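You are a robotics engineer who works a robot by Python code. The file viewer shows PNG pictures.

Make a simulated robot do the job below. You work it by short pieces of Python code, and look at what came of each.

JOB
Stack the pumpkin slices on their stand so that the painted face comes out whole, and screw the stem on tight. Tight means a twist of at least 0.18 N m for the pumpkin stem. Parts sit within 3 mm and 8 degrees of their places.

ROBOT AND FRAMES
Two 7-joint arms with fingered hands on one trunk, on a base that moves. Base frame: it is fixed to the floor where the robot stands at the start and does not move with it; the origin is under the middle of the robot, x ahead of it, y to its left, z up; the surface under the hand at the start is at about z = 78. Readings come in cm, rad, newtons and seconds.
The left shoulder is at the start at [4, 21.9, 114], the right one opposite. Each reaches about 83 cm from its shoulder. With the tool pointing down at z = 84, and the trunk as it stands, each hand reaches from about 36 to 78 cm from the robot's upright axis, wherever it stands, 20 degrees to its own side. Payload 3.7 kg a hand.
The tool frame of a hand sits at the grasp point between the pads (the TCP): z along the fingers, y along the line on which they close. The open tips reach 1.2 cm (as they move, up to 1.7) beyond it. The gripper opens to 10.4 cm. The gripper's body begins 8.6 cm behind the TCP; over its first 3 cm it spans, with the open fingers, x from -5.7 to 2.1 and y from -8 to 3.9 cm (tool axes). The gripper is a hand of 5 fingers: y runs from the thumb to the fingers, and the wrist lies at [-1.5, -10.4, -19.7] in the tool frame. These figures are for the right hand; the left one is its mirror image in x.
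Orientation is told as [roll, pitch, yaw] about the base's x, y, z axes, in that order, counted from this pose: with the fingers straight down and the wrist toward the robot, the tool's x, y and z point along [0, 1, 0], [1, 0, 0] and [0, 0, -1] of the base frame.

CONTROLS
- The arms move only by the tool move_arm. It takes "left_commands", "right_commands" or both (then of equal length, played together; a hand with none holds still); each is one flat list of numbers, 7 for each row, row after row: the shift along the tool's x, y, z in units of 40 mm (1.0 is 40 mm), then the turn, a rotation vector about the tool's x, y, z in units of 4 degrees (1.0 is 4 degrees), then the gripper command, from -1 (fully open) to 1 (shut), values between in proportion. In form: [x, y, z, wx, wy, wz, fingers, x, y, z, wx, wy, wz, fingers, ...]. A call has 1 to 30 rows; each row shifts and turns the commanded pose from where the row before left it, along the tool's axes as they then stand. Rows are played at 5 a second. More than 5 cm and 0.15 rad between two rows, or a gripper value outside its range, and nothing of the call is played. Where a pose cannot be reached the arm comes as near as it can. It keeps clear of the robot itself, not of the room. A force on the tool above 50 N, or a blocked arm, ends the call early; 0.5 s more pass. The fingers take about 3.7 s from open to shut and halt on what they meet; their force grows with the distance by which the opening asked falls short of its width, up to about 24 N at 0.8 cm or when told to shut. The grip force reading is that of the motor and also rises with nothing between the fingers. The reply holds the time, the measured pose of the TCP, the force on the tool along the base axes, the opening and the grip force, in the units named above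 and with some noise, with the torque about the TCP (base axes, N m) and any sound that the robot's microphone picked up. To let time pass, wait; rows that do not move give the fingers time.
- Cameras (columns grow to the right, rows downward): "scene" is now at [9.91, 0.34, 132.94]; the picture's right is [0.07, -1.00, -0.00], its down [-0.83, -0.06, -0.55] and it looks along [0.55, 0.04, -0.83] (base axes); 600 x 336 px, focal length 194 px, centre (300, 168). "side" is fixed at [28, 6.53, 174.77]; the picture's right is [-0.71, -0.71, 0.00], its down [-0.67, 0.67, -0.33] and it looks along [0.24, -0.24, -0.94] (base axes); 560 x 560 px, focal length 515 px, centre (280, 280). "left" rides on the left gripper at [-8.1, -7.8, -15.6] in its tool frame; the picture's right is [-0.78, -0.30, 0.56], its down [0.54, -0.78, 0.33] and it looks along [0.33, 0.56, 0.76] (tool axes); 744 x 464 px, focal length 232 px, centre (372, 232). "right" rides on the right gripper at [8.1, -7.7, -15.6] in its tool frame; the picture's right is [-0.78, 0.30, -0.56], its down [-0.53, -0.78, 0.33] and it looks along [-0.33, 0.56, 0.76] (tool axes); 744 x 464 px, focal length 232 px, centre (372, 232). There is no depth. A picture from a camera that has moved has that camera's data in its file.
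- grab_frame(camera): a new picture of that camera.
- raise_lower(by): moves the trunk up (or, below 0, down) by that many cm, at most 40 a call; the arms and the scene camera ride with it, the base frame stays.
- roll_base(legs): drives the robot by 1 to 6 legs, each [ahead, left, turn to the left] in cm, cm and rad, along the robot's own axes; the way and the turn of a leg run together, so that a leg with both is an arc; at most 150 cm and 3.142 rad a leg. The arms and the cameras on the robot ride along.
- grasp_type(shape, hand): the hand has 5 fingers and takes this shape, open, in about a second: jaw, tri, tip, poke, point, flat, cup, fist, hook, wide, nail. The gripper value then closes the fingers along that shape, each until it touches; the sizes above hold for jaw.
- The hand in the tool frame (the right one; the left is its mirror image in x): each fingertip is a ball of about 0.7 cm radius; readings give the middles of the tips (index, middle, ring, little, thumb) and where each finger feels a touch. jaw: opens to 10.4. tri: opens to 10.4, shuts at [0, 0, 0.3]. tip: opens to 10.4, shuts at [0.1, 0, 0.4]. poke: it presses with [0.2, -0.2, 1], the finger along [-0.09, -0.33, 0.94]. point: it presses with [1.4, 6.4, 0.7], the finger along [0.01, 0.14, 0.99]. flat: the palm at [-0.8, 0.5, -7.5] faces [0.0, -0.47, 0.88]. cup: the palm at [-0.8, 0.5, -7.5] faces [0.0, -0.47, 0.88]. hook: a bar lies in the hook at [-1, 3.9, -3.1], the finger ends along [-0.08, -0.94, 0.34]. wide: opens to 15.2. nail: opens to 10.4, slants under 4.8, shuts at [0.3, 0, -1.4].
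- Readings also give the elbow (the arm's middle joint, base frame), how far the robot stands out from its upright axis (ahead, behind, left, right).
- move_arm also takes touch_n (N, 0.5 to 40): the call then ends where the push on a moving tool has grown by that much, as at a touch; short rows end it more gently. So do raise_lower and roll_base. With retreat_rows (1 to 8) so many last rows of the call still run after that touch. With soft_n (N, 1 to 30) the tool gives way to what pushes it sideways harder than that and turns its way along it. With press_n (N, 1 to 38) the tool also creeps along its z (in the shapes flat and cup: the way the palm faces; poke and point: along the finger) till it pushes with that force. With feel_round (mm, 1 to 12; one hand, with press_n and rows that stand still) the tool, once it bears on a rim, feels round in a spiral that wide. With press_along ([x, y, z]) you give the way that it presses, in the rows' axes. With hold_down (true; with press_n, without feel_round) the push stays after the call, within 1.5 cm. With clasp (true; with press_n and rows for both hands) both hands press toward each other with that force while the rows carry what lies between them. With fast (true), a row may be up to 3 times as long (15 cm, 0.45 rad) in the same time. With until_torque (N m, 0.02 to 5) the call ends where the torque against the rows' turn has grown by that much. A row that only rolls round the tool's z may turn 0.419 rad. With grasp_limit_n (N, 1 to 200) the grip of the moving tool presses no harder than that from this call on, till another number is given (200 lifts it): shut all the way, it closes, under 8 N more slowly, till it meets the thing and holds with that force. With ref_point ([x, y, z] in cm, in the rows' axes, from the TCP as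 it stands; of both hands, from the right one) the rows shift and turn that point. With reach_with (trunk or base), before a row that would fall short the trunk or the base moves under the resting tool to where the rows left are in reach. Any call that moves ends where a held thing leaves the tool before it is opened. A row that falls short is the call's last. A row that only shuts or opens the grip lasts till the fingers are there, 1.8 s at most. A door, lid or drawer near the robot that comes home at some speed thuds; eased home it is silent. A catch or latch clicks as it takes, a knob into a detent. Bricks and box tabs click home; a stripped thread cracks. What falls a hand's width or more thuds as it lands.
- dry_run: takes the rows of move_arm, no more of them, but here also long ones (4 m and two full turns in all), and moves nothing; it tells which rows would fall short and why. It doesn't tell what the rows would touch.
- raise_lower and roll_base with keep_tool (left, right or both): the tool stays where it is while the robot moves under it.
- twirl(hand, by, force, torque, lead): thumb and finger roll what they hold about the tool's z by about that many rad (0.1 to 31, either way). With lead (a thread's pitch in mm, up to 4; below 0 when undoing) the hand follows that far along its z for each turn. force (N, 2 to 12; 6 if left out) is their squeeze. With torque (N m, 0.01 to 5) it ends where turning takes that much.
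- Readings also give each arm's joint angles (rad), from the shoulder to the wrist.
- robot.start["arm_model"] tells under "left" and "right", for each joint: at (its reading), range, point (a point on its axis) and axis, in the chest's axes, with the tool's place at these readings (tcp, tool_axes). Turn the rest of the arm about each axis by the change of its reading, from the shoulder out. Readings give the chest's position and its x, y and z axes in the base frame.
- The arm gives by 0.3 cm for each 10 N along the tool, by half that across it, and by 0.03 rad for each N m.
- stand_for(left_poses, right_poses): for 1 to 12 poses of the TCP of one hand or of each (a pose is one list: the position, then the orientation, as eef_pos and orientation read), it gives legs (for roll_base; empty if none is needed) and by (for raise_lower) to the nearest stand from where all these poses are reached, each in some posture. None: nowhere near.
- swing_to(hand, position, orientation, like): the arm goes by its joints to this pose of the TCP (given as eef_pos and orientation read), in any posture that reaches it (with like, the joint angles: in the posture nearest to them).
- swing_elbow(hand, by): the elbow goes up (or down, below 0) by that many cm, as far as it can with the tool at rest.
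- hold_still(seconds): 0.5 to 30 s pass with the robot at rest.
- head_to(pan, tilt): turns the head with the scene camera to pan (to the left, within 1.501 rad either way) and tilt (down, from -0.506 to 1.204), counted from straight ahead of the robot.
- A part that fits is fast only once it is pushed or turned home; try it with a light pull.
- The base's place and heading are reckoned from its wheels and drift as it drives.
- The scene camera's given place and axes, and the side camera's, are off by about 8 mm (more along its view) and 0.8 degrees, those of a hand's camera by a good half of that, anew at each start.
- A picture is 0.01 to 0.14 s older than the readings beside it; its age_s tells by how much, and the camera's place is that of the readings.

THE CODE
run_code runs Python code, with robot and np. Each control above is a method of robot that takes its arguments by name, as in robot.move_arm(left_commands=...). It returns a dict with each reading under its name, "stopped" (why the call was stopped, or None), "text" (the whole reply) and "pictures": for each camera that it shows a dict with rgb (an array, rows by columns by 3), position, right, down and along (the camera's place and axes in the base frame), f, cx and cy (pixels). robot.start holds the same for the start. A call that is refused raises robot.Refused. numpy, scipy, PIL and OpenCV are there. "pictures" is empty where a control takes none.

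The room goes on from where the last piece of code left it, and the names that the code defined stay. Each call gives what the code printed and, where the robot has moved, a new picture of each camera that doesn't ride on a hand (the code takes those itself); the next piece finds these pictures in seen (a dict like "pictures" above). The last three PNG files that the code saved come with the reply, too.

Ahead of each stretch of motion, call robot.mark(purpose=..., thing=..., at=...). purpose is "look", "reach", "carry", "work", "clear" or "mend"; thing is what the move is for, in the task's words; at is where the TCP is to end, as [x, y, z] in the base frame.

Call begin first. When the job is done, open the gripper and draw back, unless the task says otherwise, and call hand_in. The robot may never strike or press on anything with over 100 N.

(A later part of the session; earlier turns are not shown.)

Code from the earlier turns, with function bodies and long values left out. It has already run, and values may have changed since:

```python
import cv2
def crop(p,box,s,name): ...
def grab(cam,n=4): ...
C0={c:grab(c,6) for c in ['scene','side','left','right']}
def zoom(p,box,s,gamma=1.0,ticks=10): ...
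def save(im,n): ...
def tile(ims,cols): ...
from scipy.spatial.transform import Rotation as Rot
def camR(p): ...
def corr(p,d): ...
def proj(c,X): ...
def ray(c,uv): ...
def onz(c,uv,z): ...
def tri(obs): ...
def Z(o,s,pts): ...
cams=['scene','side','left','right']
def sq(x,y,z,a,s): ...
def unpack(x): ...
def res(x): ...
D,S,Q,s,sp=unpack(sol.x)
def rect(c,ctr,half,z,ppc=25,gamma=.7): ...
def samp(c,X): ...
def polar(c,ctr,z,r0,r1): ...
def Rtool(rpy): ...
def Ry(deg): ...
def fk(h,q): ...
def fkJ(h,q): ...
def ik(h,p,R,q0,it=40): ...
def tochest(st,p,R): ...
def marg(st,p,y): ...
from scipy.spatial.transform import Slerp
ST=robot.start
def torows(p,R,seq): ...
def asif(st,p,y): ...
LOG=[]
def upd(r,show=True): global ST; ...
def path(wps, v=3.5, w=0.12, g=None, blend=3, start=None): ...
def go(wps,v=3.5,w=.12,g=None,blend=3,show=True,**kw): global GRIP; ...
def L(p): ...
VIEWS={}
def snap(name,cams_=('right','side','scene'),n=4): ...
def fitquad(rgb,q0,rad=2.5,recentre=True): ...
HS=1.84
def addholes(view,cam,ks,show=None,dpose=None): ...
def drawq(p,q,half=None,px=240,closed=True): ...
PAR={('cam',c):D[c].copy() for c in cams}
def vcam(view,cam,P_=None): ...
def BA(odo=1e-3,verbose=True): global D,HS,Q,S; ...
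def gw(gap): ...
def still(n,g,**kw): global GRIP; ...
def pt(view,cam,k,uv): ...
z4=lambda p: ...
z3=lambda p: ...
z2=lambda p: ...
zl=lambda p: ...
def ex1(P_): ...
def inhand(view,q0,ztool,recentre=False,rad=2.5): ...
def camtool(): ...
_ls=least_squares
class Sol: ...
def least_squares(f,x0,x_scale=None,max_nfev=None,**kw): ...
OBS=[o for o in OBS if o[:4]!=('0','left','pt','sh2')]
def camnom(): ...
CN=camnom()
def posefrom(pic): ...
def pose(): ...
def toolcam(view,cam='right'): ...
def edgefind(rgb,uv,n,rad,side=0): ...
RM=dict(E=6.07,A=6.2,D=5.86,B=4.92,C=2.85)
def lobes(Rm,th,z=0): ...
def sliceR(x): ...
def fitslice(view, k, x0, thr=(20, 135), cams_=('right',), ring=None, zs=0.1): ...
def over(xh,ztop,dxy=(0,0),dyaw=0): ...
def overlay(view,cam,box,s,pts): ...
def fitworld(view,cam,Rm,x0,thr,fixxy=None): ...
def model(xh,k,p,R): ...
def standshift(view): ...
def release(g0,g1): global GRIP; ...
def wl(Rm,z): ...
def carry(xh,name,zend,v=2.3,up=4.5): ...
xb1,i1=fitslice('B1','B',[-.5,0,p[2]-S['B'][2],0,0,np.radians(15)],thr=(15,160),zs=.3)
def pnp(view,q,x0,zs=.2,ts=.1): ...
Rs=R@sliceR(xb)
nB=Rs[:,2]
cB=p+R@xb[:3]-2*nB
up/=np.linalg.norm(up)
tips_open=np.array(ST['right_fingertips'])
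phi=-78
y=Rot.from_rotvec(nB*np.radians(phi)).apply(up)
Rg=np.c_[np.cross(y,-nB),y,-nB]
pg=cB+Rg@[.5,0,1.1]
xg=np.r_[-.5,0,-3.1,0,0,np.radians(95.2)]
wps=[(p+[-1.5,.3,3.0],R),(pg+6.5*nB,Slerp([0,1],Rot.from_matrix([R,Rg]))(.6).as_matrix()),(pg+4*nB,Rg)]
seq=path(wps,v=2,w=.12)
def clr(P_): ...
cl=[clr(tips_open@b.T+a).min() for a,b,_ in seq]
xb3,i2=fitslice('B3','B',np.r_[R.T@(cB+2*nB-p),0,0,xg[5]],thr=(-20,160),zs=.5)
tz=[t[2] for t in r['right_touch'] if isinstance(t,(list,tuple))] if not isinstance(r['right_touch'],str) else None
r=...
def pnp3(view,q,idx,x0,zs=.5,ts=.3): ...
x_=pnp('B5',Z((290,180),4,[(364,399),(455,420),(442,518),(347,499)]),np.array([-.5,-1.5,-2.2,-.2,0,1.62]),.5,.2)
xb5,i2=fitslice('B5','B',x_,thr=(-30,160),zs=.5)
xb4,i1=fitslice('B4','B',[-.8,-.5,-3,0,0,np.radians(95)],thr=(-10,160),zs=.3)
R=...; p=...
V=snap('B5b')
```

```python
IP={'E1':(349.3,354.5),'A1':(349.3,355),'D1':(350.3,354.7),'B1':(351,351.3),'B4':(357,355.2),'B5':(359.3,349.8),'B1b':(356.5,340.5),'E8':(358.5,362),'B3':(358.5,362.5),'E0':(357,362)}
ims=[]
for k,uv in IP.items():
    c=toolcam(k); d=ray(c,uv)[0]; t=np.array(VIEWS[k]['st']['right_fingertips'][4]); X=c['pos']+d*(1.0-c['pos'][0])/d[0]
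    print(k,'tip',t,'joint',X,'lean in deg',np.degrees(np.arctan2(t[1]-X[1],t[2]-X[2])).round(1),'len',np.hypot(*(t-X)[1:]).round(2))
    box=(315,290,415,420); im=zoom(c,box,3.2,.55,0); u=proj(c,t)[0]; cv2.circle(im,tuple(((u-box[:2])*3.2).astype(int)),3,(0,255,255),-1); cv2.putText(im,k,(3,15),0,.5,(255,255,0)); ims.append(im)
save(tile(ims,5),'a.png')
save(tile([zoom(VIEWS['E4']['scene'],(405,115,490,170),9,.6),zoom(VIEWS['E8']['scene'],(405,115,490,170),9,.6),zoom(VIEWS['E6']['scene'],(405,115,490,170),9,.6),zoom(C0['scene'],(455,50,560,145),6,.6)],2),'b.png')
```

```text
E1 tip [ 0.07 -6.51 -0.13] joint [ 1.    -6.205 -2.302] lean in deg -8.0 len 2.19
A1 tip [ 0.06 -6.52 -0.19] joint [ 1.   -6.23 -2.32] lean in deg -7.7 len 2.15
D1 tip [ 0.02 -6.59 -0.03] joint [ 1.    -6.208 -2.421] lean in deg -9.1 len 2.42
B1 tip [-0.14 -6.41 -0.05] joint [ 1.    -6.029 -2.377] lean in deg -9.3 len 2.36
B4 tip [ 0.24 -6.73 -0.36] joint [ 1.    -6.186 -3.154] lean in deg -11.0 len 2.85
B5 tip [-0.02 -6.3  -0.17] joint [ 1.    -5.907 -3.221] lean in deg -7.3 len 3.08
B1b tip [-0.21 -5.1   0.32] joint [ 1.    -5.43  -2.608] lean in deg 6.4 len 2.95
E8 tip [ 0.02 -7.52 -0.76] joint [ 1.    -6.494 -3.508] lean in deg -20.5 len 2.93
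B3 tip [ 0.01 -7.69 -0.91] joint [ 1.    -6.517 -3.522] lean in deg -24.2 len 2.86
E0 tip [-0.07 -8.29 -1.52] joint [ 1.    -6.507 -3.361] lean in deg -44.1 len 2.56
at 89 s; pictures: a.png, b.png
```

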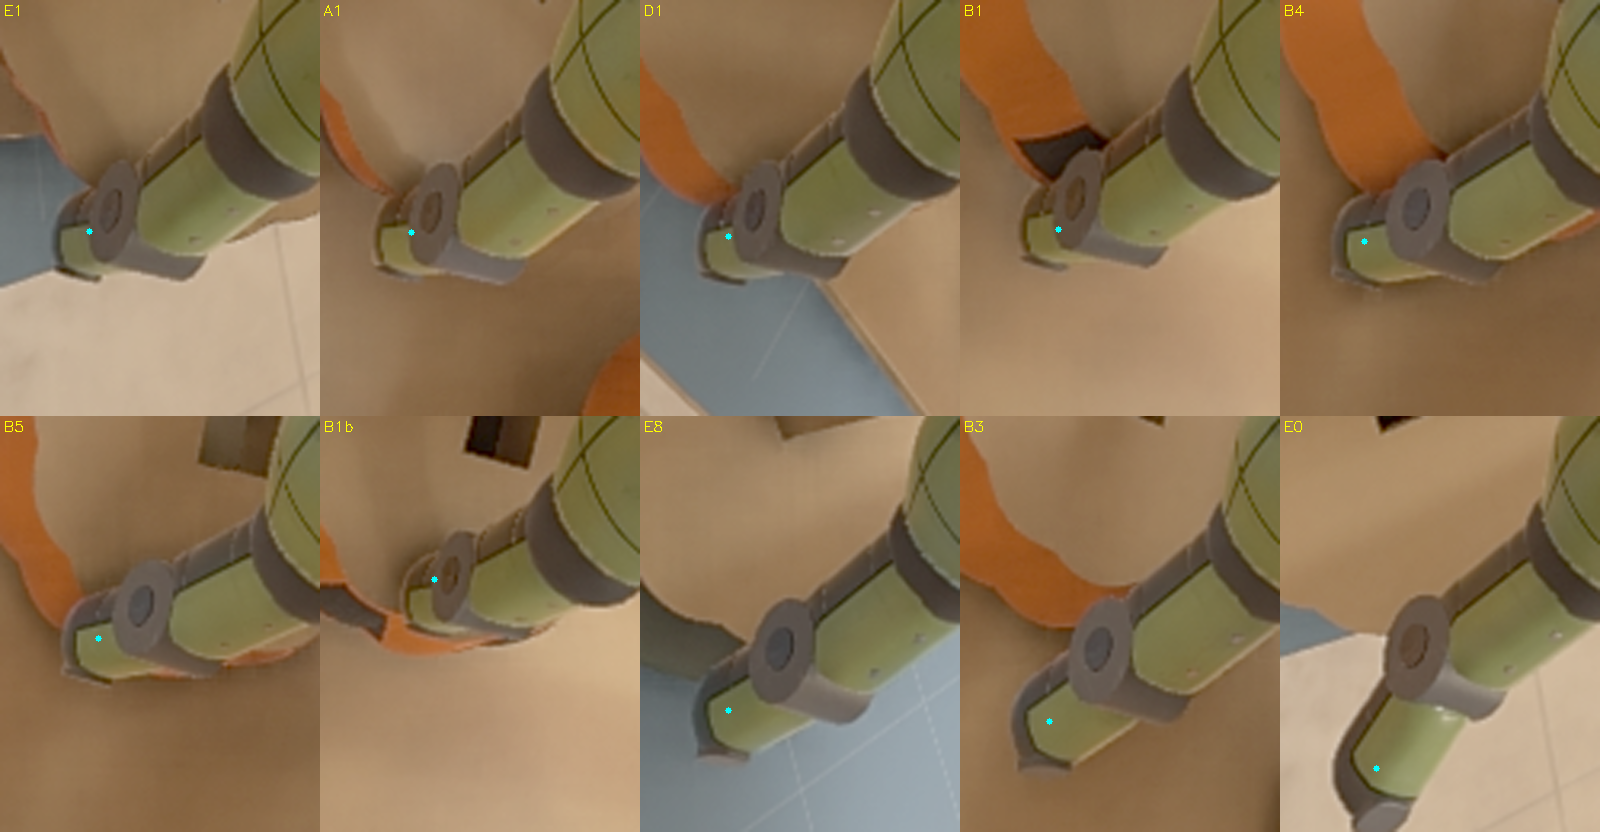

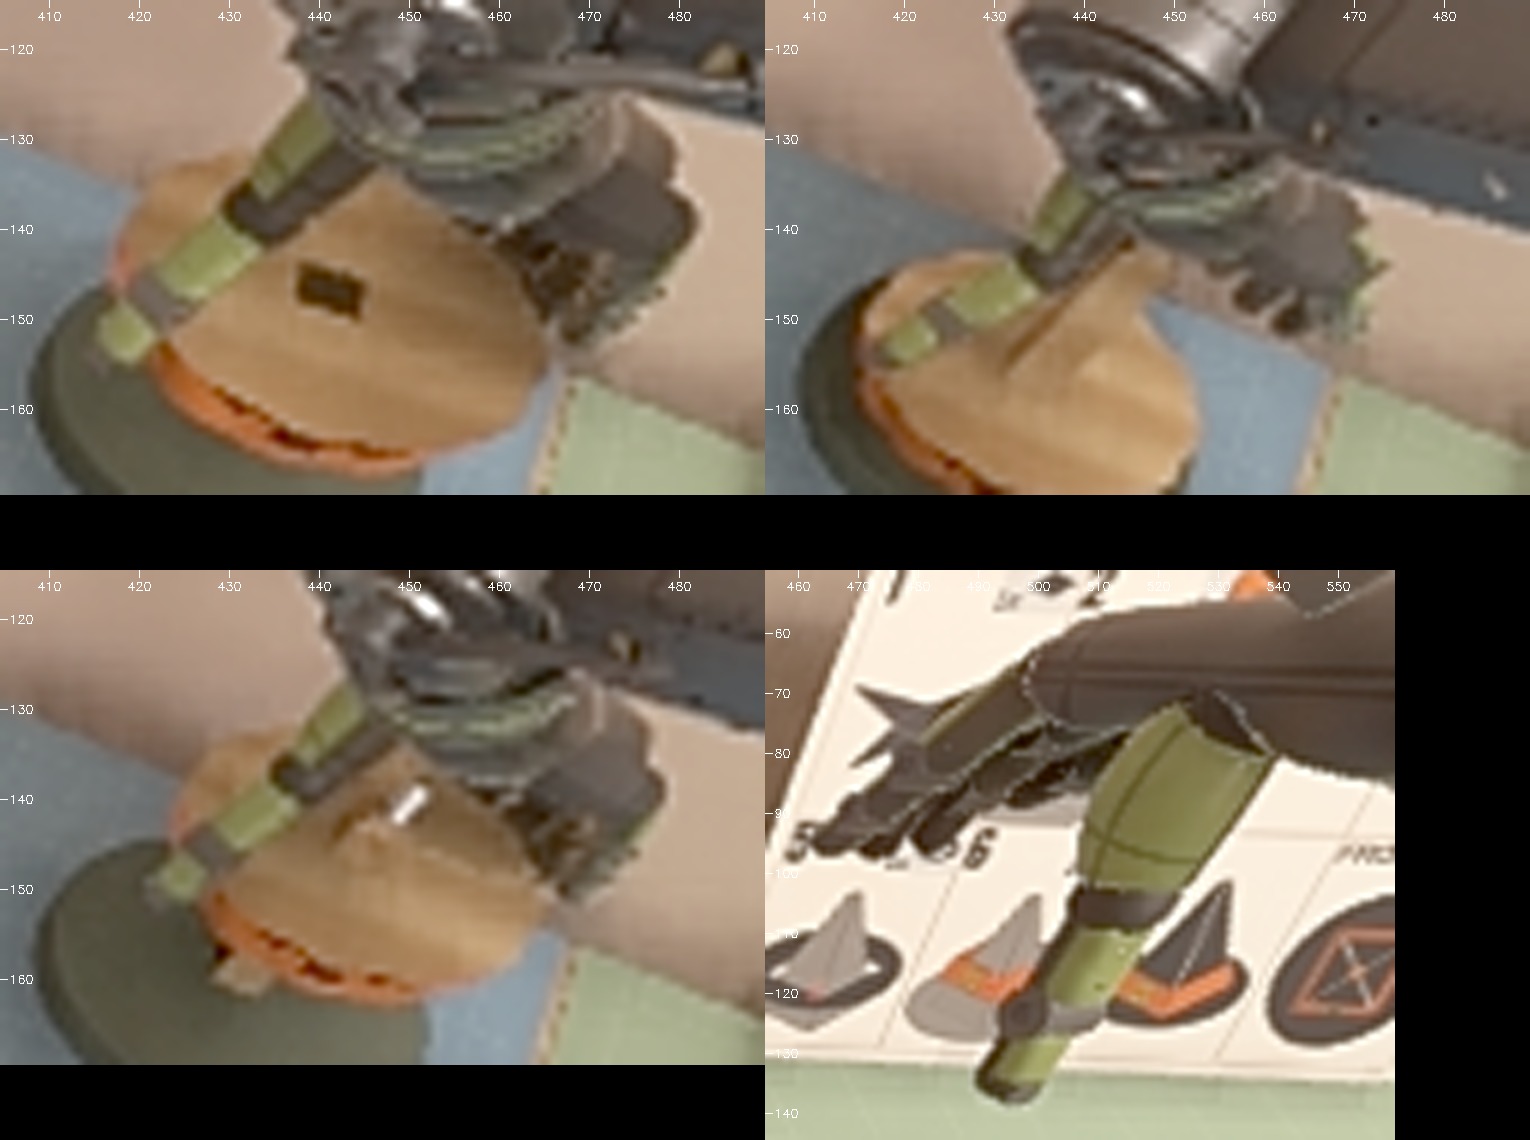

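```python
p,R=pose()
seq=[(p+[0,0,-dz],R,gw(gp)) for dz,gp in ((0,11.4),(.1,11.8),(.2,12.2),(.35,12.7),(.5,13.3),(.6,14))]
GRIP=gw(14); upd(robot.move_arm(right_commands=torows(p,R,seq)))
V=snap('B6')
save(tile([zoom(V['right'],(290,180,460,400),4,.7,20),zoom(V['scene'],(315,155,405,235),8,.7)],2),'a.png')
```

```text
t 93.3 stopped None pos [46.9, -11.1, 81.84] rpy [ 25.1   -5.04 -93.22] F [-0.1, -0.1, -0.2] T [0.0, -0.01, -0.04] gap 14.03 grip 0.0
  q [1.477, 0.206, -2.154, 1.745, -1.665, 1.833, 0.756] tips [[0.68, 7.65, -0.92], [-1.11, 7.74, -0.75], [-2.74, 7.73, -1.17], [-4.36, 7.32, -3.28], [0.11, -7.8, -0.92]]
   ["right joints allow a turn about the tool's z of: [2.793, -1.92]"]
at 93 s; pictures: scene, side, a.png
```

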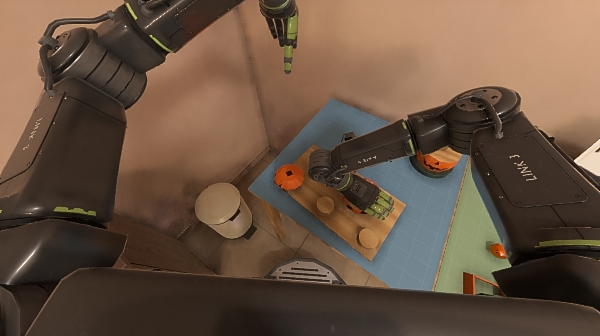

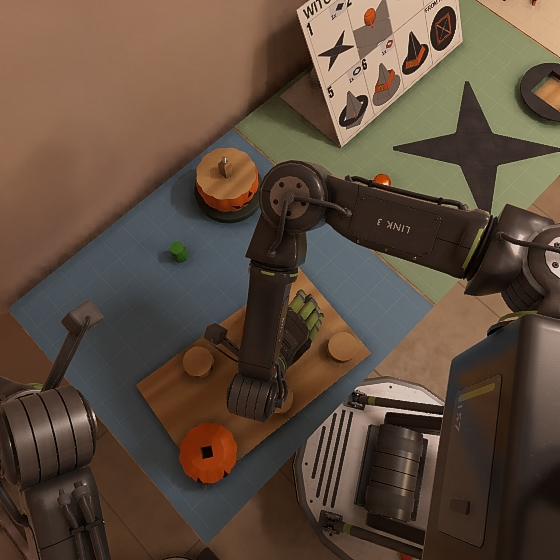

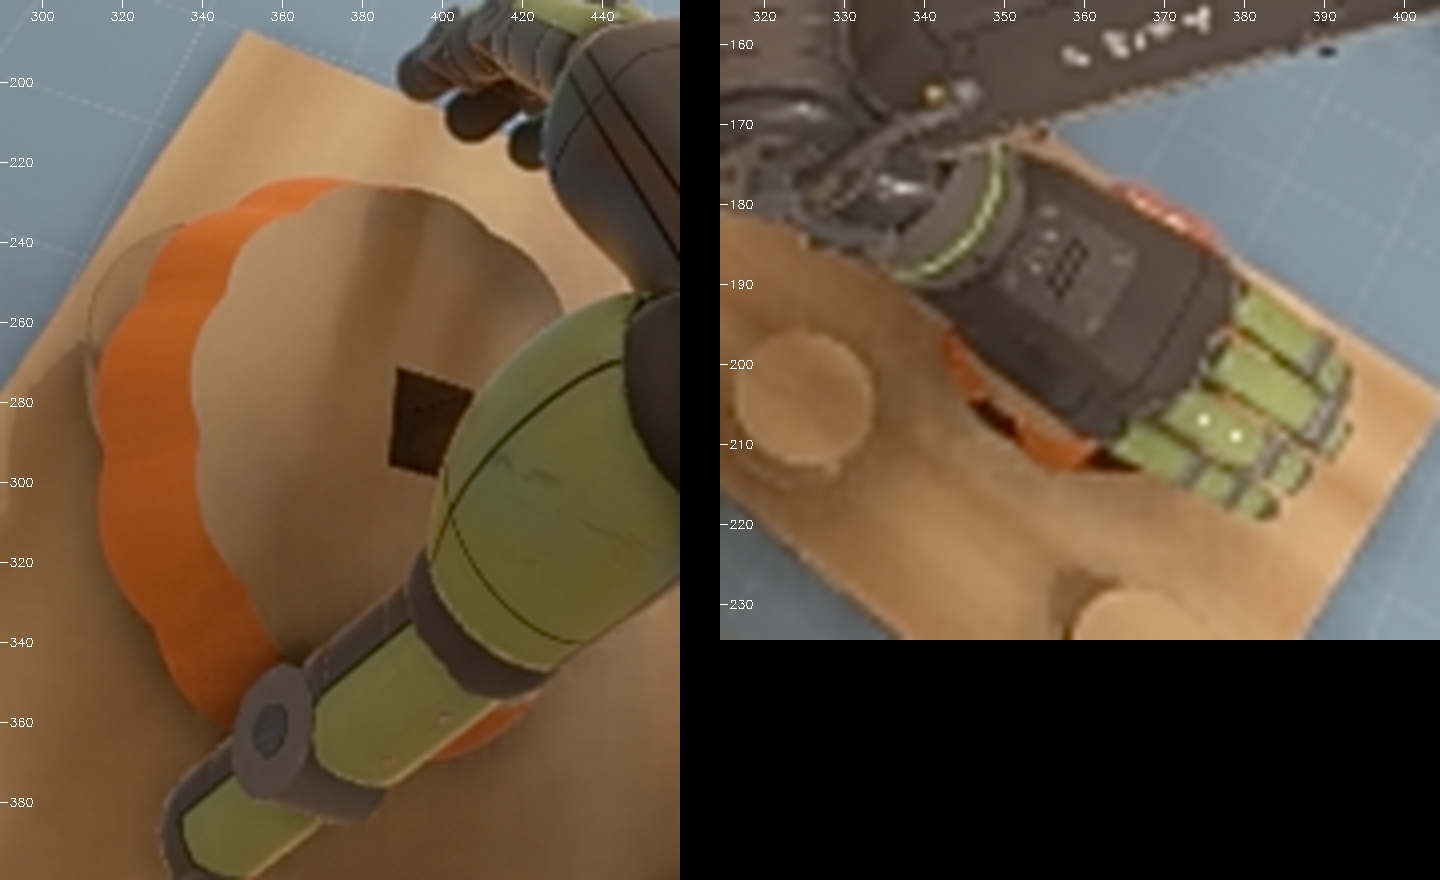

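```python
Pkeep=S['P'].copy()
BA(odo=1.0); S['P']=Pkeep
def radius(view,cam,k,Rm,thr,z=None):
    c=vcam(view,cam); x=S[k]; th=np.radians(np.arange(*thr,1.5))-x[3]; z=x[2] if z is None else z
    f=lambda y,t:proj(c,lobes(y[2],t)@Rot.from_euler('z',x[3]).as_matrix().T+[y[0],y[1],z]); y=np.r_[x[:2],Rm]
    hc=onz(c,[o for o in OBS if o[:4]==(view,cam,'sq',k)][0][5],x[2]).mean(0)
    for rad in (3,2,2):
        uv=f(y,th); t=f(y,th+1e-3)-uv; t/=np.linalg.norm(t,axis=1)[:,None]; n=np.c_[t[:,1],-t[:,0]]
        o,g=edgefind(c['rgb'],uv,n,rad); tgt=uv+o[:,None]*n; w=np.clip(g/15,0,1)
        y=_ls(lambda y:np.r_[w*((f(y,th)-tgt)*n).sum(1)/.5,np.tile((y[:2]-hc[:2])/.05,10)],y,loss='cauchy').x
    return y,hc
print('B top',radius('B0','right','B',4.9,(-60,170)),radius('E0','right','B',4.9,(0,360)),radius('0','left','B',4.9,(60,260)))
print('B bottom',radius('B0','right','B',5.86,(40,150),S['B'][2]-2),'D top',radius('D0','right','D',5.86,(-30,170)),radius('E3','right','D',5.86,(0,360)))
print('C',radius('E3','left','C',2.85,(0,360)),radius('E3','left','C',4.9,(-90,130),S['C'][2]-2))
xb6,i1=fitslice('B6','B',[-1.9,-.8,-1.4,0,0,np.radians(103)],thr=(-30,160),zs=.5)
p,R=pose(); Rs=R@sliceR(xb6); nB=Rs[:,2]; cB=p+R@xb6[:3]-2*nB
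rim=lobes(5.86,np.radians(np.arange(0,360,3.)))@Rs.T+cB; print(cB,nB,rim[rim[:,2].argmin()])
save(tile([i1,overlay('B6','right',(290,180,460,380),4,rim[::3])],2),'a.png')
```

```text
big E0 right E [-1.  -2.9  0.2  0.7 -0.2 -0.4  0.8  0.5]
big E2 left A [-2.1 -2.5 -0.3  0.3  0.9  1.1  0.8 -0.5]
big E2 right P [-0.8 -2.6  0.5  0.6 -0.3 -0.6]
rms 0.6900234242794848 size [1.836 1.8  ] odo [-0.046 -0.     0.004  0.001 -0.001 -0.012]
right [-0.306  0.056  0.106 -0.002  0.002  0.006] [0.135 0.1   0.162 0.002 0.002 0.001]
A [51.299  3.342 83.565] -42.3 [0.08  0.084 0.212 0.004]
B [ 49.398 -11.542  83.575] 2.7 [0.071 0.073 0.21  0.005]
C [38.337 12.563 83.574] -32.4 [0.094 0.095 0.211 0.009]
D [36.433 -2.33  83.571] 33.1 [0.081 0.079 0.211 0.004]
E [ 34.524 -17.209  83.574] 12.7 [0.074 0.077 0.211 0.007]
P [ 73.89  -25.552  79.942] 3.5 [0.082 0.086 0.225 0.015]
{'bfl': array([56.726, 14.238, 78.707]), 'bfr': array([ 51.907, -23.487,  78.707]), 'stem': array([70.554, -8.682, 81.893]), 'tip': array([ 73.893, -25.553,  91.271]), 'sh0': array([ 74.733, -24.598,  89.352]), 'sh1': array([ 72.937, -24.708,  89.352]), 'sh2': array([ 73.047, -26.505,  89.352])}
B top (array([ 49.389, -11.535,   4.865]), array([ 49.397, -11.542,  83.575])) (array([ 49.382, -11.55 ,   4.91 ]), array([ 49.397, -11.541,  83.575])) (array([ 49.392, -11.53 ,   4.884]), array([ 49.4  , -11.548,  83.575]))
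B bottom (array([ 49.404, -11.546,   5.816]), array([ 49.397, -11.542,  83.575])) D top (array([36.432, -2.32 ,  5.807]), array([36.436, -2.329, 83.571])) (array([36.434, -2.337,  5.826]), array([36.434, -2.334, 83.571]))
C (array([38.334, 12.574,  2.827]), array([38.332, 12.566, 83.574])) (array([38.337, 12.572,  4.906]), array([38.332, 12.566, 83.574]))
B6 B pos [-1.382 -0.677 -1.712] tilt,yaw deg [ -0.4  -2.7 102.3] sd [0.025 0.034 0.06 ] [0.4 0.4 0.3]
[ 45.704 -10.314  80.868] [-0.377  0.111  0.92 ] [40.571 -8.401 78.536]
at 93 s; pictures: a.png
```

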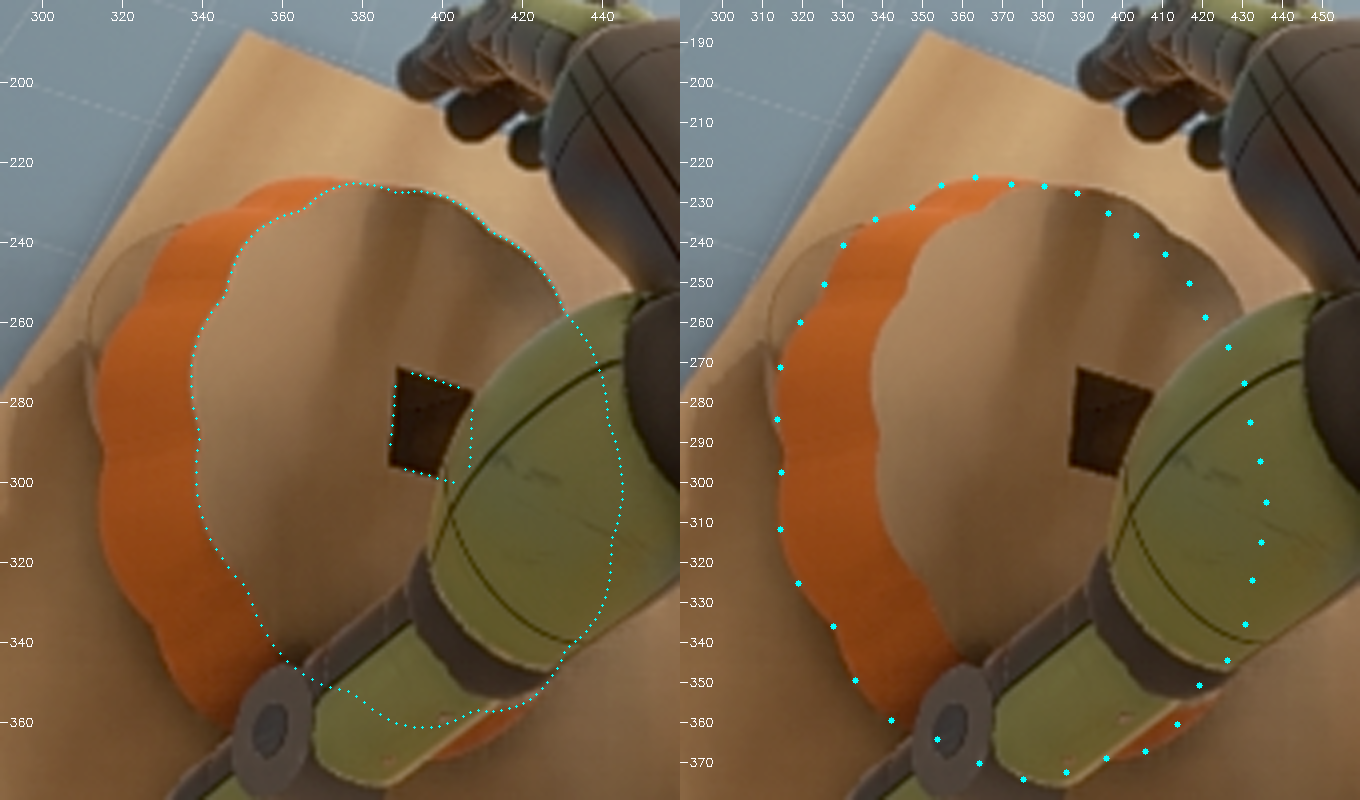

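```python
RM.update(B=4.87,D=5.81,C=2.83); S['P']=PAR['sq','P'].copy()
xb6,i1=fitslice('B6','B',xb6,thr=(-30,160),zs=.5)
p,R=pose(); Rs=R@sliceR(xb6); nB=Rs[:,2]; cB=p+R@xb6[:3]-2*nB
rim=lobes(5.81,np.radians(np.arange(0,360,3.)))@Rs.T+cB; print(cB,nB,rim[rim[:,2].argmin()])
tips_open=np.array(ST['right_fingertips']); tips_shut=np.array([[0.6,6.2,0.15],[-1.08,5.7,0.44],[-2.7,5.6,0.0],[-4.3,5.16,-1.57],[0,-6.4,-0.08]])
def grasp_pose(c,Rs,rel,pitch,roll,off):
    # off: bottom centre of the slice in the tool frame
    x=np.r_[0,0,0,np.radians([pitch,roll,rel])]; M=sliceR(x); x[:3]=np.array(off)+2*M[:,2]; Rg=Rs@M.T
    return c-Rg@off,Rg,x
for rel,pitch,roll,off in [(106,6,-6,[-.9,.3,-1.02]),(108,7,-6,[-.9,.3,-1.02]),(104,6,-5,[-.9,.3,-.95])]:
    pg,Rg,xg=grasp_pose(cB,Rs,rel,pitch,roll,off); W=tips_shut@Rg.T+pg
    print(rel,'depth',-(W-cB)@nB,'z',W[:,2],'open z',(tips_open@Rg.T+pg)[:,2])
    pp_,Rp_=over(xg,94.5); cam=pp_+Rp_@CN[0]; print('  cam',cam,'extreme x',(cam-3*Rp_@CN[1][:,2])[0]+1.55,'wrist',pp_+Rp_@[-1.5,-10.4,-19.7])
    wps=[(pg,Rg),(pg+[0,0,6],Rg),over(xg,97),over(xg,88.5)]
    print('  ',robot.dry_run(right_commands=torows(p,R,[(a,b,-1) for a,b in wps]))['text'].split('\n')[0])
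    q=ST['right_joint angles']
    for a,b in wps:
        q,e,m,_=ik('right',*tochest((5.8,-14.4,.523,4.7),a,b),q,60); print('   ',q.round(2),round(e,3),m.min().round(2),m.argmin()+1)
```

```text
B6 B pos [-1.28  -0.754 -1.863] tilt,yaw deg [ -0.2  -2.8 102.3] sd [0.024 0.031 0.059] [0.4 0.4 0.3]
[ 45.734 -10.217  81.039] [-0.375  0.108  0.921] [40.555 -8.61  78.741]
106 depth [ 0.385  0.899  0.644 -0.696  1.535] z [81.692 80.558 80.148 80.668 79.583] open z [82.887 81.899 81.481 82.462 80.137]
  cam [ 83.245 -17.864 107.054] extreme x 85.95675345716107 wrist [ 74.185 -12.725 109.797]
   every row is in reach
    [ 1.49  0.05 -2.28  1.54 -1.51  1.78  0.77] 0.0 0.23 6
    [ 1.67  0.05 -2.29  1.68 -1.37  1.77  0.78] 0.0 0.23 6
    [ 1.68  0.52 -2.18  0.82 -1.61  1.82 -0.58] 0.0 0.19 6
    [ 1.46  0.46 -2.05  0.65 -1.72  1.73 -0.59] 0.0 0.28 6
108 depth [ 0.281  0.803  0.55  -0.78   1.649] z [81.709 80.572 80.157 80.67  79.573] open z [82.906 81.914 81.492 82.466 80.122]
  cam [ 83.577 -17.96  106.887] extreme x 86.35801000248674 wrist [ 74.719 -12.454 109.575]
   every row is in reach
    [ 1.48  0.05 -2.28  1.52 -1.49  1.78  0.78] 0.0 0.22 6
    [ 1.67  0.05 -2.29  1.65 -1.35  1.78  0.79] 0.0 0.23 6
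    [ 1.67  0.49 -2.19  0.76 -1.59  1.84 -0.59] 0.0 0.17 6
    [ 1.44  0.42 -2.05  0.56 -1.71  1.75 -0.61] 0.0 0.26 6
104 depth [ 0.343  0.829  0.544 -0.826  1.483] z [81.799 80.686 80.306 80.86  79.53 ] open z [83.02  82.064 81.677 82.697 80.068]
  cam [ 83.222 -17.589 106.992] extreme x 85.91272670222527 wrist [ 74.041 -12.769 109.907]
   every row is in reach
    [ 1.49  0.05 -2.29  1.55 -1.52  1.78  0.74] 0.0 0.23 6
    [ 1.68  0.05 -2.29  1.68 -1.38  1.77  0.74] 0.0 0.23 6
    [ 1.69  0.53 -2.18  0.83 -1.62  1.81 -0.61] 0.0 0.19 6
    [ 1.46  0.47 -2.05  0.67 -1.73  1.72 -0.62] 0.0 0.28 6
at 93 s; pictures: scene, side
```

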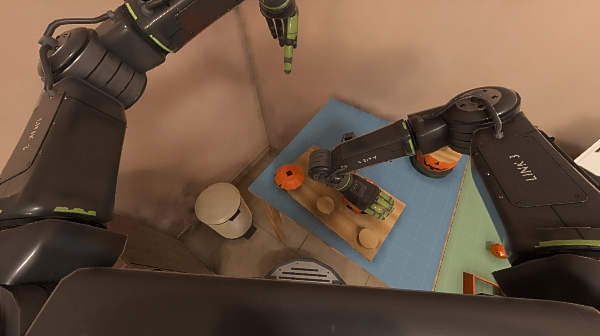

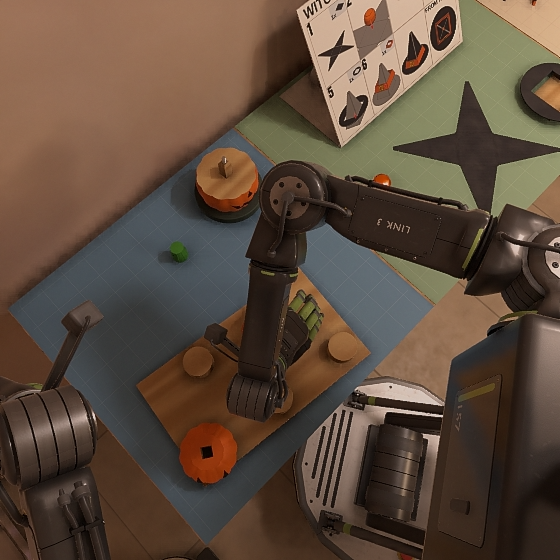

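```python
def report(v,x):
    st=VIEWS[v]['st']
    for nm,t,u in zip('IMRLT',st['right_fingertips'],st.get('right_touch') or [None]*5):
        a=(np.array(t)-x[:3])@sliceR(x); s_='  %s tip r %.2f h %.2f ang %.0f'%(nm,np.hypot(*a[:2]),a[2]+2,np.degrees(np.arctan2(a[1],a[0])))
        if isinstance(u,list): b=(np.array(u)-x[:3])@sliceR(x); s_+='  touch r %.2f h %.2f ang %.0f'%(np.hypot(*b[:2]),b[2]+2,np.degrees(np.arctan2(b[1],b[0])))
        print(s_)
    p,R=posefrom(VIEWS[v]['right']); n=R@sliceR(x)[:,2]; print('  bottom centre',p+R@x[:3]-2*n,'normal',n)
pg,Rg,xg=grasp_pose(cB,Rs,106,6,-6,[-.9,.3,-1.08]); print(xg)
r=go([(pg-[0,0,.05],Rg)],v=.5,w=.04,blend=2)
assert not r['stopped'] and np.linalg.norm(r['right_contact_force'])<3
print(pose()[0],pg)
snap('B7',['right']); xb7,i0=fitslice('B7','B',xg,thr=(-20,160),zs=.3); report('B7',xb7)
r=still(2,1,grasp_limit_n=8)
snap('B8',['right']); xb8,i1=fitslice('B8','B',xb7,thr=(-10,160),zs=.3); report('B8',xb8)
save(tile([i0,i1],2),'a.png')
```

```text
[-0.691  0.509 -3.058  0.105 -0.105  1.85 ]
t 94.8 stopped None pos [47.02, -10.18, 80.53] rpy [ 28.65  -9.22 -99.24] F [0.0, 0.0, 0.7] T [-0.01, -0.03, 0.01] gap 14.03 grip 0.0
  q [1.414, 0.119, -2.164, 1.564, -1.614, 1.887, 0.778] tips [[0.68, 7.65, -0.92], [-1.11, 7.74, -0.75], [-2.74, 7.73, -1.17], [-4.36, 7.32, -3.28], [0.11, -7.8, -0.92]]
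   ["right joints allow a turn about the tool's z of: [2.618, -2.269]"]
[ 47.191 -10.175  80.51 ] [ 47.062 -10.222  80.489]
B7 B pos [-0.729  0.562 -3.027] tilt,yaw deg [  5.8  -6.  105.9] sd [0.02  0.032 0.046] [0.3 0.3 0.3]
  I tip r 7.43 h 0.78 ang -94
  M tip r 7.38 h 0.44 ang -107
  R tip r 7.56 h 0.68 ang -120
  L tip r 7.66 h 2.56 ang -135
  T tip r 8.18 h -0.85 ang 66
  bottom centre [ 45.839 -10.238  81.034] normal [-0.37   0.107  0.923]
t 96.7 stopped None pos [46.96, -10.08, 80.66] rpy [ 28.76  -9.22 -99.24] F [-0.5, 1.5, 3.5] T [-0.1, 0.02, -0.01] gap 10.69 grip 7.5
  q [1.417, 0.119, -2.162, 1.564, -1.613, 1.89, 0.777] tips [[0.73, 6.19, 0.15], [-1.11, 5.82, 0.41], [-2.79, 5.94, 0.01], [-4.34, 5.5, -1.72], [0.1, -6.29, -0.07]]
   ['left_mean force: [-0.2, -0.08, 0.11]', 'right_mean force: [-0.26, 0.12, 1.1]', 'right_touch: [[0.49, 4.79, -1.49], [-1.07, 5.51, -0.36], [-2.72, 5.42, -0.59], -, [0.02, -5.61, -1.37]]', "right joints allow a turn about the tool's z of: [2.618, -2.269]"]
B8 B pos [-1.127  0.119 -2.952] tilt,yaw deg [  5.9  -7.2 108.2] sd [0.025 0.037 0.058] [0.3 0.4 0.4]
  I tip r 6.71 h -0.21 ang -89  touch r 5.10 h 1.24 ang -88
  M tip r 6.03 h -0.73 ang -104  touch r 5.64 h 0.00 ang -105
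  R tip r 6.25 h -0.53 ang -120  touch r 5.68 h 0.01 ang -122
  L tip r 6.30 h 0.94 ang -137
  T tip r 6.30 h -1.35 ang 57  touch r 5.71 h -0.00 ang 58
  bottom centre [45.494 -9.709 80.913] normal [-0.352  0.104  0.93 ]
at 97 s; pictures: scene, side, a.png
```

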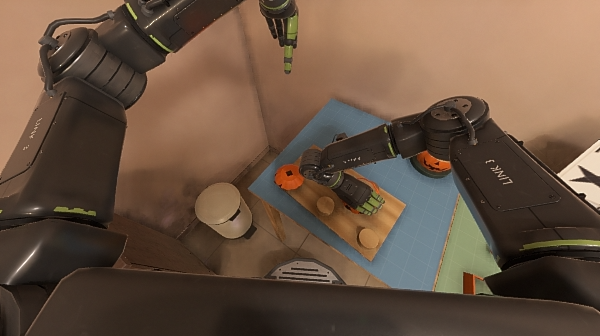

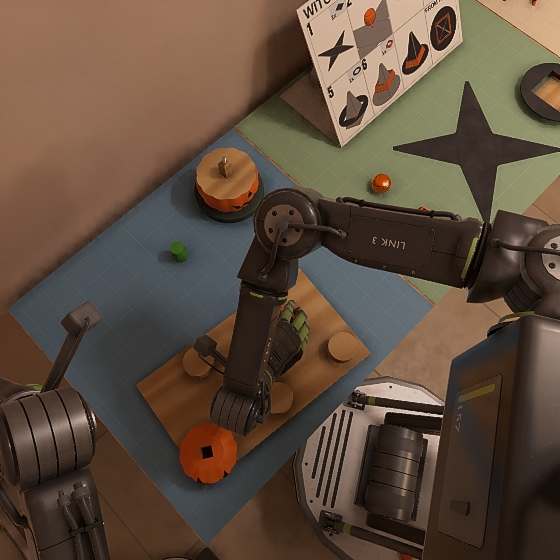

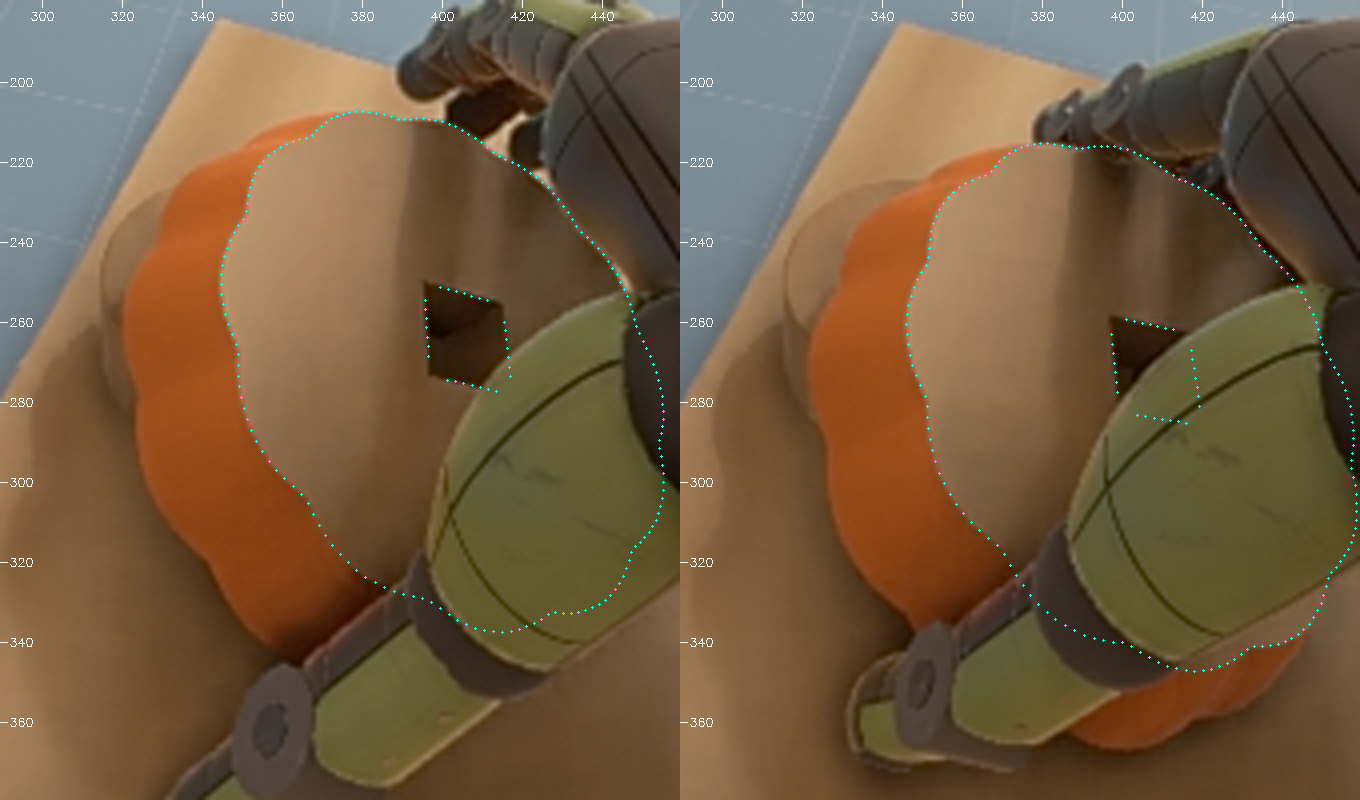

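```python
p,R=pose(); r=go([(p+[-.2,0,1.3],R)],v=.3,blend=2)
snap('B9',['right']); xb9,i2=fitslice('B9','B',xb8,thr=(-10,160),zs=.3); report('B9',xb9)
save(tile([i1,i2],2),'a.png')
```

```text
t 98.2 stopped None pos [46.65, -10.18, 81.8] rpy [ 28.65  -9.17 -99.24] F [-0.2, 0.1, -0.8] T [-0.04, -0.03, 0.05] gap 10.57 grip 8.0
  q [1.438, 0.126, -2.149, 1.6, -1.593, 1.904, 0.796] tips [[0.59, 5.81, 0.37], [-1.11, 5.82, 0.41], [-2.83, 6.01, 0.04], [-4.34, 5.5, -1.72], [0.02, -6.17, -0.05]]
   ['right_touch: [[0.44, 4.64, -1.26], [-1.01, 5.51, -0.08], [-2.71, 5.55, -0.3], -, [-0.07, -5.49, -1.31]]', "right joints allow a turn about the tool's z of: [2.618, -2.443]"]
B9 B pos [-1.497  0.113 -2.789] tilt,yaw deg [  6.3  -7.4 107.8] sd [0.029 0.041 0.069] [0.3 0.4 0.4]
  I tip r 6.47 h -0.22 ang -86  touch r 5.10 h 1.24 ang -84
  M tip r 6.07 h -0.48 ang -101  touch r 5.71 h -0.02 ang -100
  R tip r 6.26 h -0.32 ang -117  touch r 5.76 h -0.02 ang -117
  L tip r 6.13 h 1.17 ang -134
  T tip r 6.25 h -1.19 ang 54  touch r 5.66 h 0.11 ang 55
  bottom centre [44.916 -9.76  81.687] normal [-0.349  0.095  0.932]
at 98 s; pictures: scene, side, a.png
```

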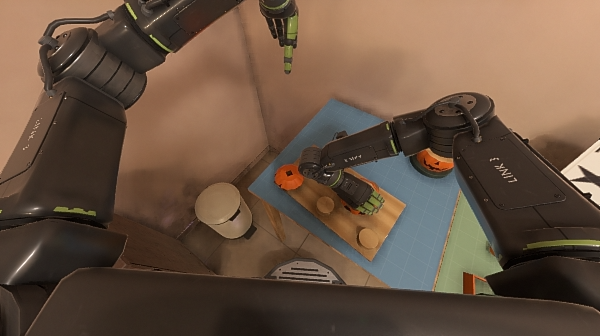

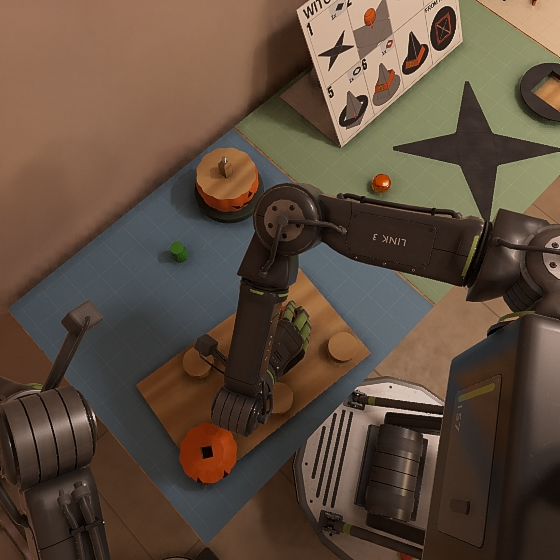

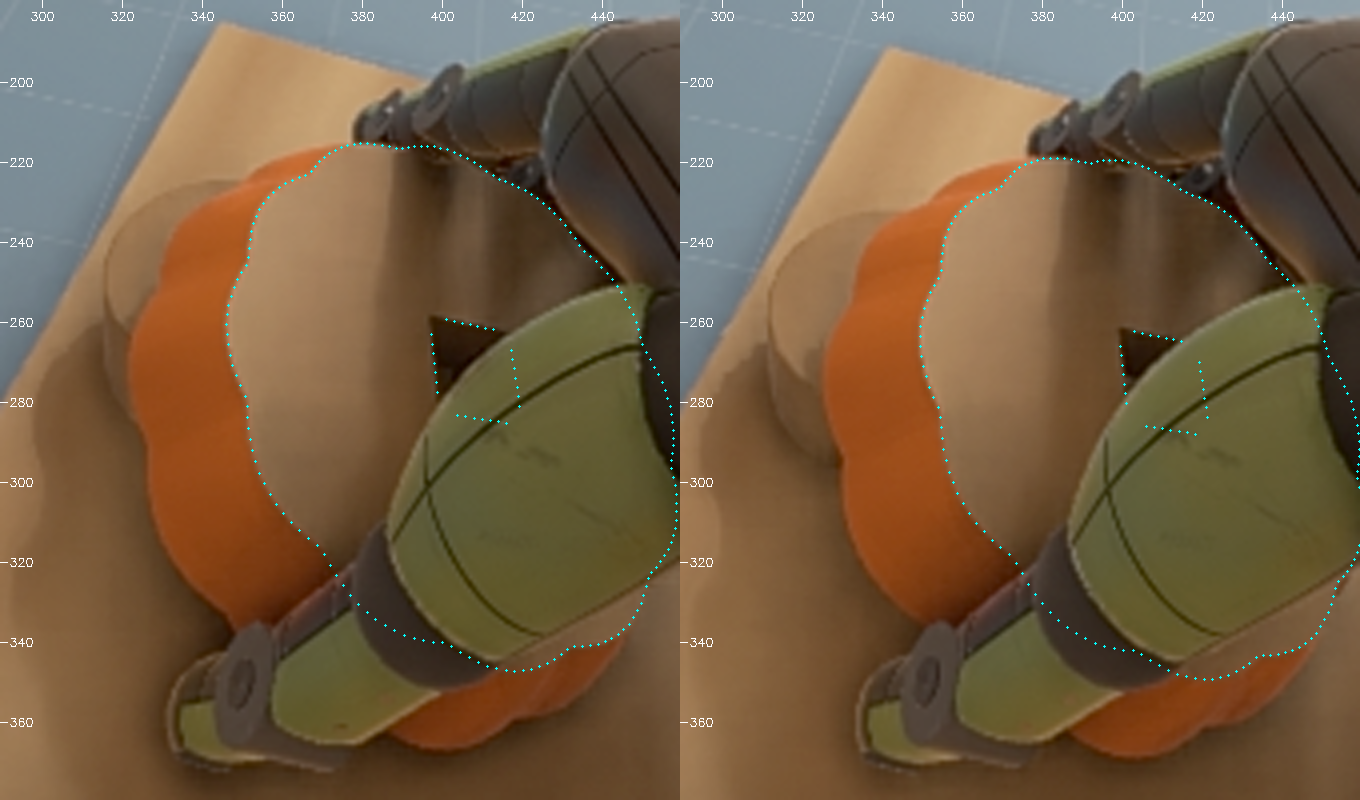

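```python
p,R=pose(); Rs=R@sliceR(xb9); n=Rs[:,2]; ax=np.cross(n,[0,0,1]); Rl=Rot.from_rotvec(ax/np.linalg.norm(ax)*np.arccos(n[2])).as_matrix()@R
Rl=Rot.from_euler('z',np.radians(8)).as_matrix()@Rl
pl=np.r_[S['B'][:2],84.35]-Rl@xb9[:3]
r=go([(pl,Rl)],v=1.2,w=.085,blend=2)
snap('B10',['right']); xb10,i3=fitslice('B10','B',xb9,thr=(-10,160),zs=.3); report('B10',xb10)
save(tile([i2,i3],2),'a.png')
```

```text
t 99.7 stopped stopped in row 6 (right hand): the held thing left the tool; the commanded pose is now the measured one pos [51.21, -11.73, 81.74] rpy [  7.68  -6.65 -88.35] F [0.3, -0.1, -0.4] T [0.0, -0.01, 0.01] gap 8.68 grip 0.1
  q [1.508, 0.335, -2.107, 1.599, -1.606, 1.785, 0.26] tips [[0.54, 4.57, 0.56], [-1.06, 4.24, 0.41], [-2.68, 5.36, 0.11], [-4.33, 4.42, -1.33], [0.02, -4.84, 0.43]]
   ["right joints allow a turn about the tool's z of: [2.967, -2.967]", 'stopped in row 6 (right hand): the held thing left the tool; the commanded pose is now the measured one']
B10 B pos [-1.525  0.627 -2.6  ] tilt,yaw deg [ -1.5 -13.3 110. ] sd [0.047 0.067 0.106] [0.9 1.2 1. ]
  I tip r 4.74 h -0.71 ang -75
  M tip r 3.72 h -0.92 ang -92
  R tip r 4.68 h -1.03 ang -116
  L tip r 4.47 h 0.02 ang -143
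  T tip r 5.96 h -0.45 ang 49
  bottom centre [ 49.313 -12.362  82.213] normal [0.088 0.145 0.985]
at 101 s; pictures: scene, side, a.png
```

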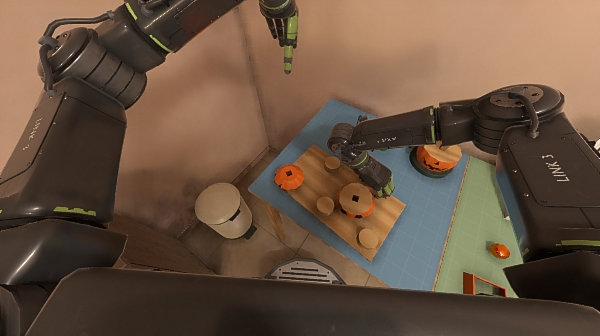

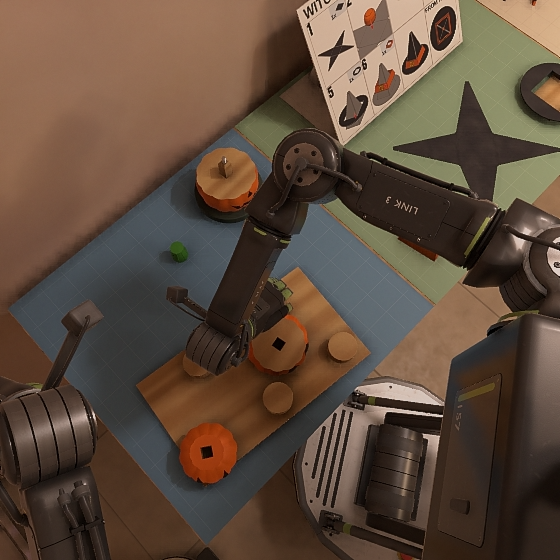

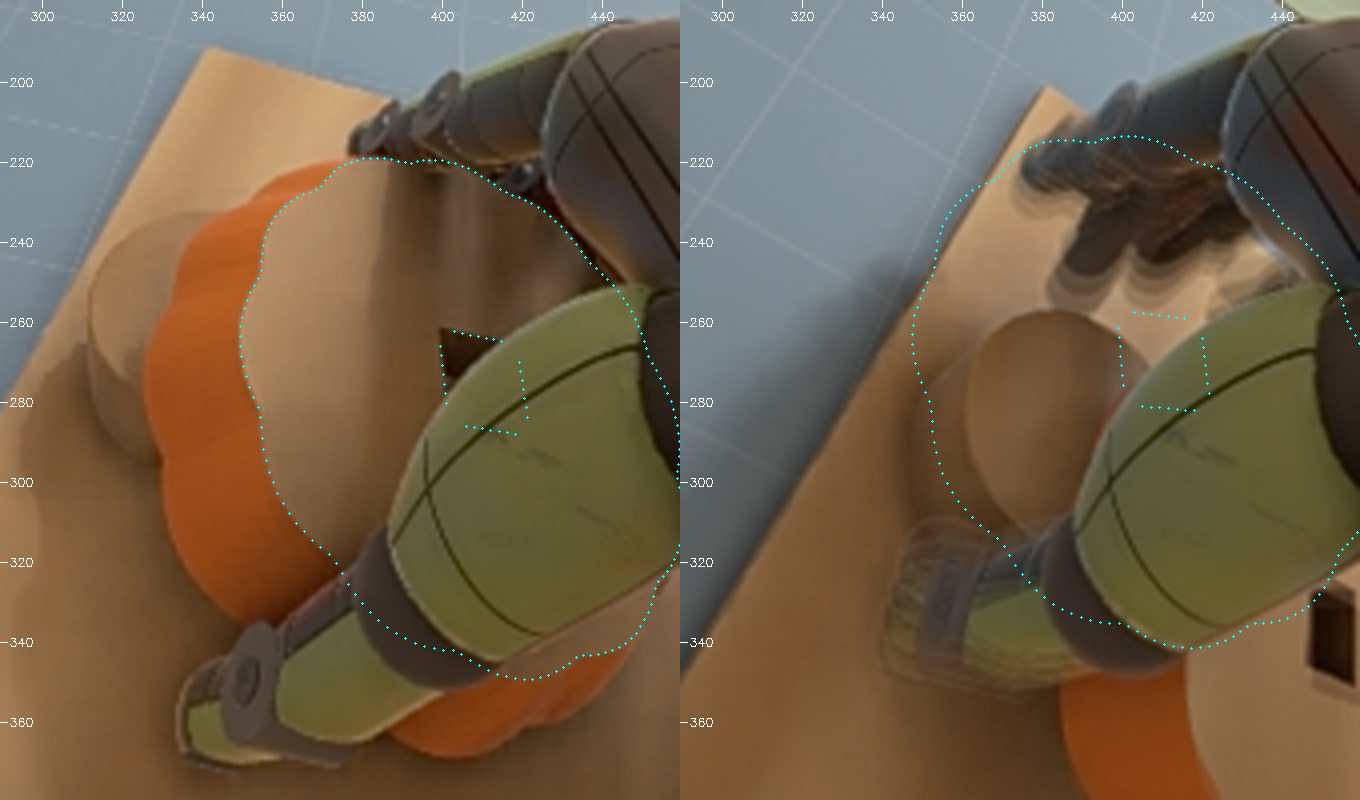

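```python
V=snap('B11',cams)
def fitmulti(view,k,x0,cams_,rings):
    # world pose: x=[top centre, rotvec]
    x=np.array(x0,float); q=sq(0,0,0,0,HS); ss=np.linspace(.2,.8,7)
    Ha=np.concatenate([q[i]+ss[:,None]*(q[(i+1)%4]-q[i]) for i in range(4)]);Hb=np.concatenate([q[i]+(ss[:,None]+.01)*(q[(i+1)%4]-q[i]) for i in range(4)])
    th=np.radians(np.arange(0.5,360,3.)); A_=np.concatenate([Ha]+[lobes(r_,th,z_) for r_,z_ in rings]);B_=np.concatenate([Hb]+[lobes(r_,th+1e-3,z_) for r_,z_ in rings])
    cs=[vcam(view,c) for c in cams_]; f=lambda c,x,M:proj(c,Rot.from_rotvec(x[3:]).apply(M)+x[:3])
    for rad in (2.5,2,1.5,1.2,1.2):
        T=[]
        for c in cs:
            uv=f(c,x,A_); t=f(c,x,B_)-uv; t/=np.linalg.norm(t,axis=1)[:,None]; n=np.c_[t[:,1],-t[:,0]]
            o,g=edgefind(c['rgb'],uv,n,rad); T.append((c,uv+o[:,None]*n,n,np.clip(g/15,0,1)))
        x=_ls(lambda y:np.concatenate([w*((f(c,y,A_)-tg)*n).sum(1)/.4 for c,tg,n,w in T]),x,loss='cauchy').x
    return x
X=tri([(vcam('B11','side'),(279.5,344.5)),(vcam('B11','scene'),(355.5,199))]); print(X)
xw=fitmulti('B11','B',np.r_[X,-.12,-.3,0],('side','scene'),[(4.87,0)])
Rs=Rot.from_rotvec(xw[3:]).as_matrix(); nB=Rs[:,2]; cB=xw[:3]-2*nB
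rim=lobes(5.81,np.radians(np.arange(0,360,15.)))@Rs.T+cB; print(cB,nB,Rs[:,0],rim[rim[:,2].argmin()])
M=np.r_[rim,np.r_[lobes(4.87,np.radians(np.arange(0,360,15.))),sq(0,0,0,0,HS)]@Rs.T+xw[:3]]
save(tile([overlay('B11','scene',(315,155,405,235),8,M),overlay('B11','side',(230,290,330,390),7,M),zoom(V['right'],(290,160,560,464),2.6,.7,20)],2),'a.png')
```

```text
[42.844 -9.162 82.275]
[43.367 -9.099 80.566] [-0.288  0.122  0.95 ] [0.94  0.228 0.255] [38.017 -7.415 78.728]
at 101 s; pictures: a.png
```

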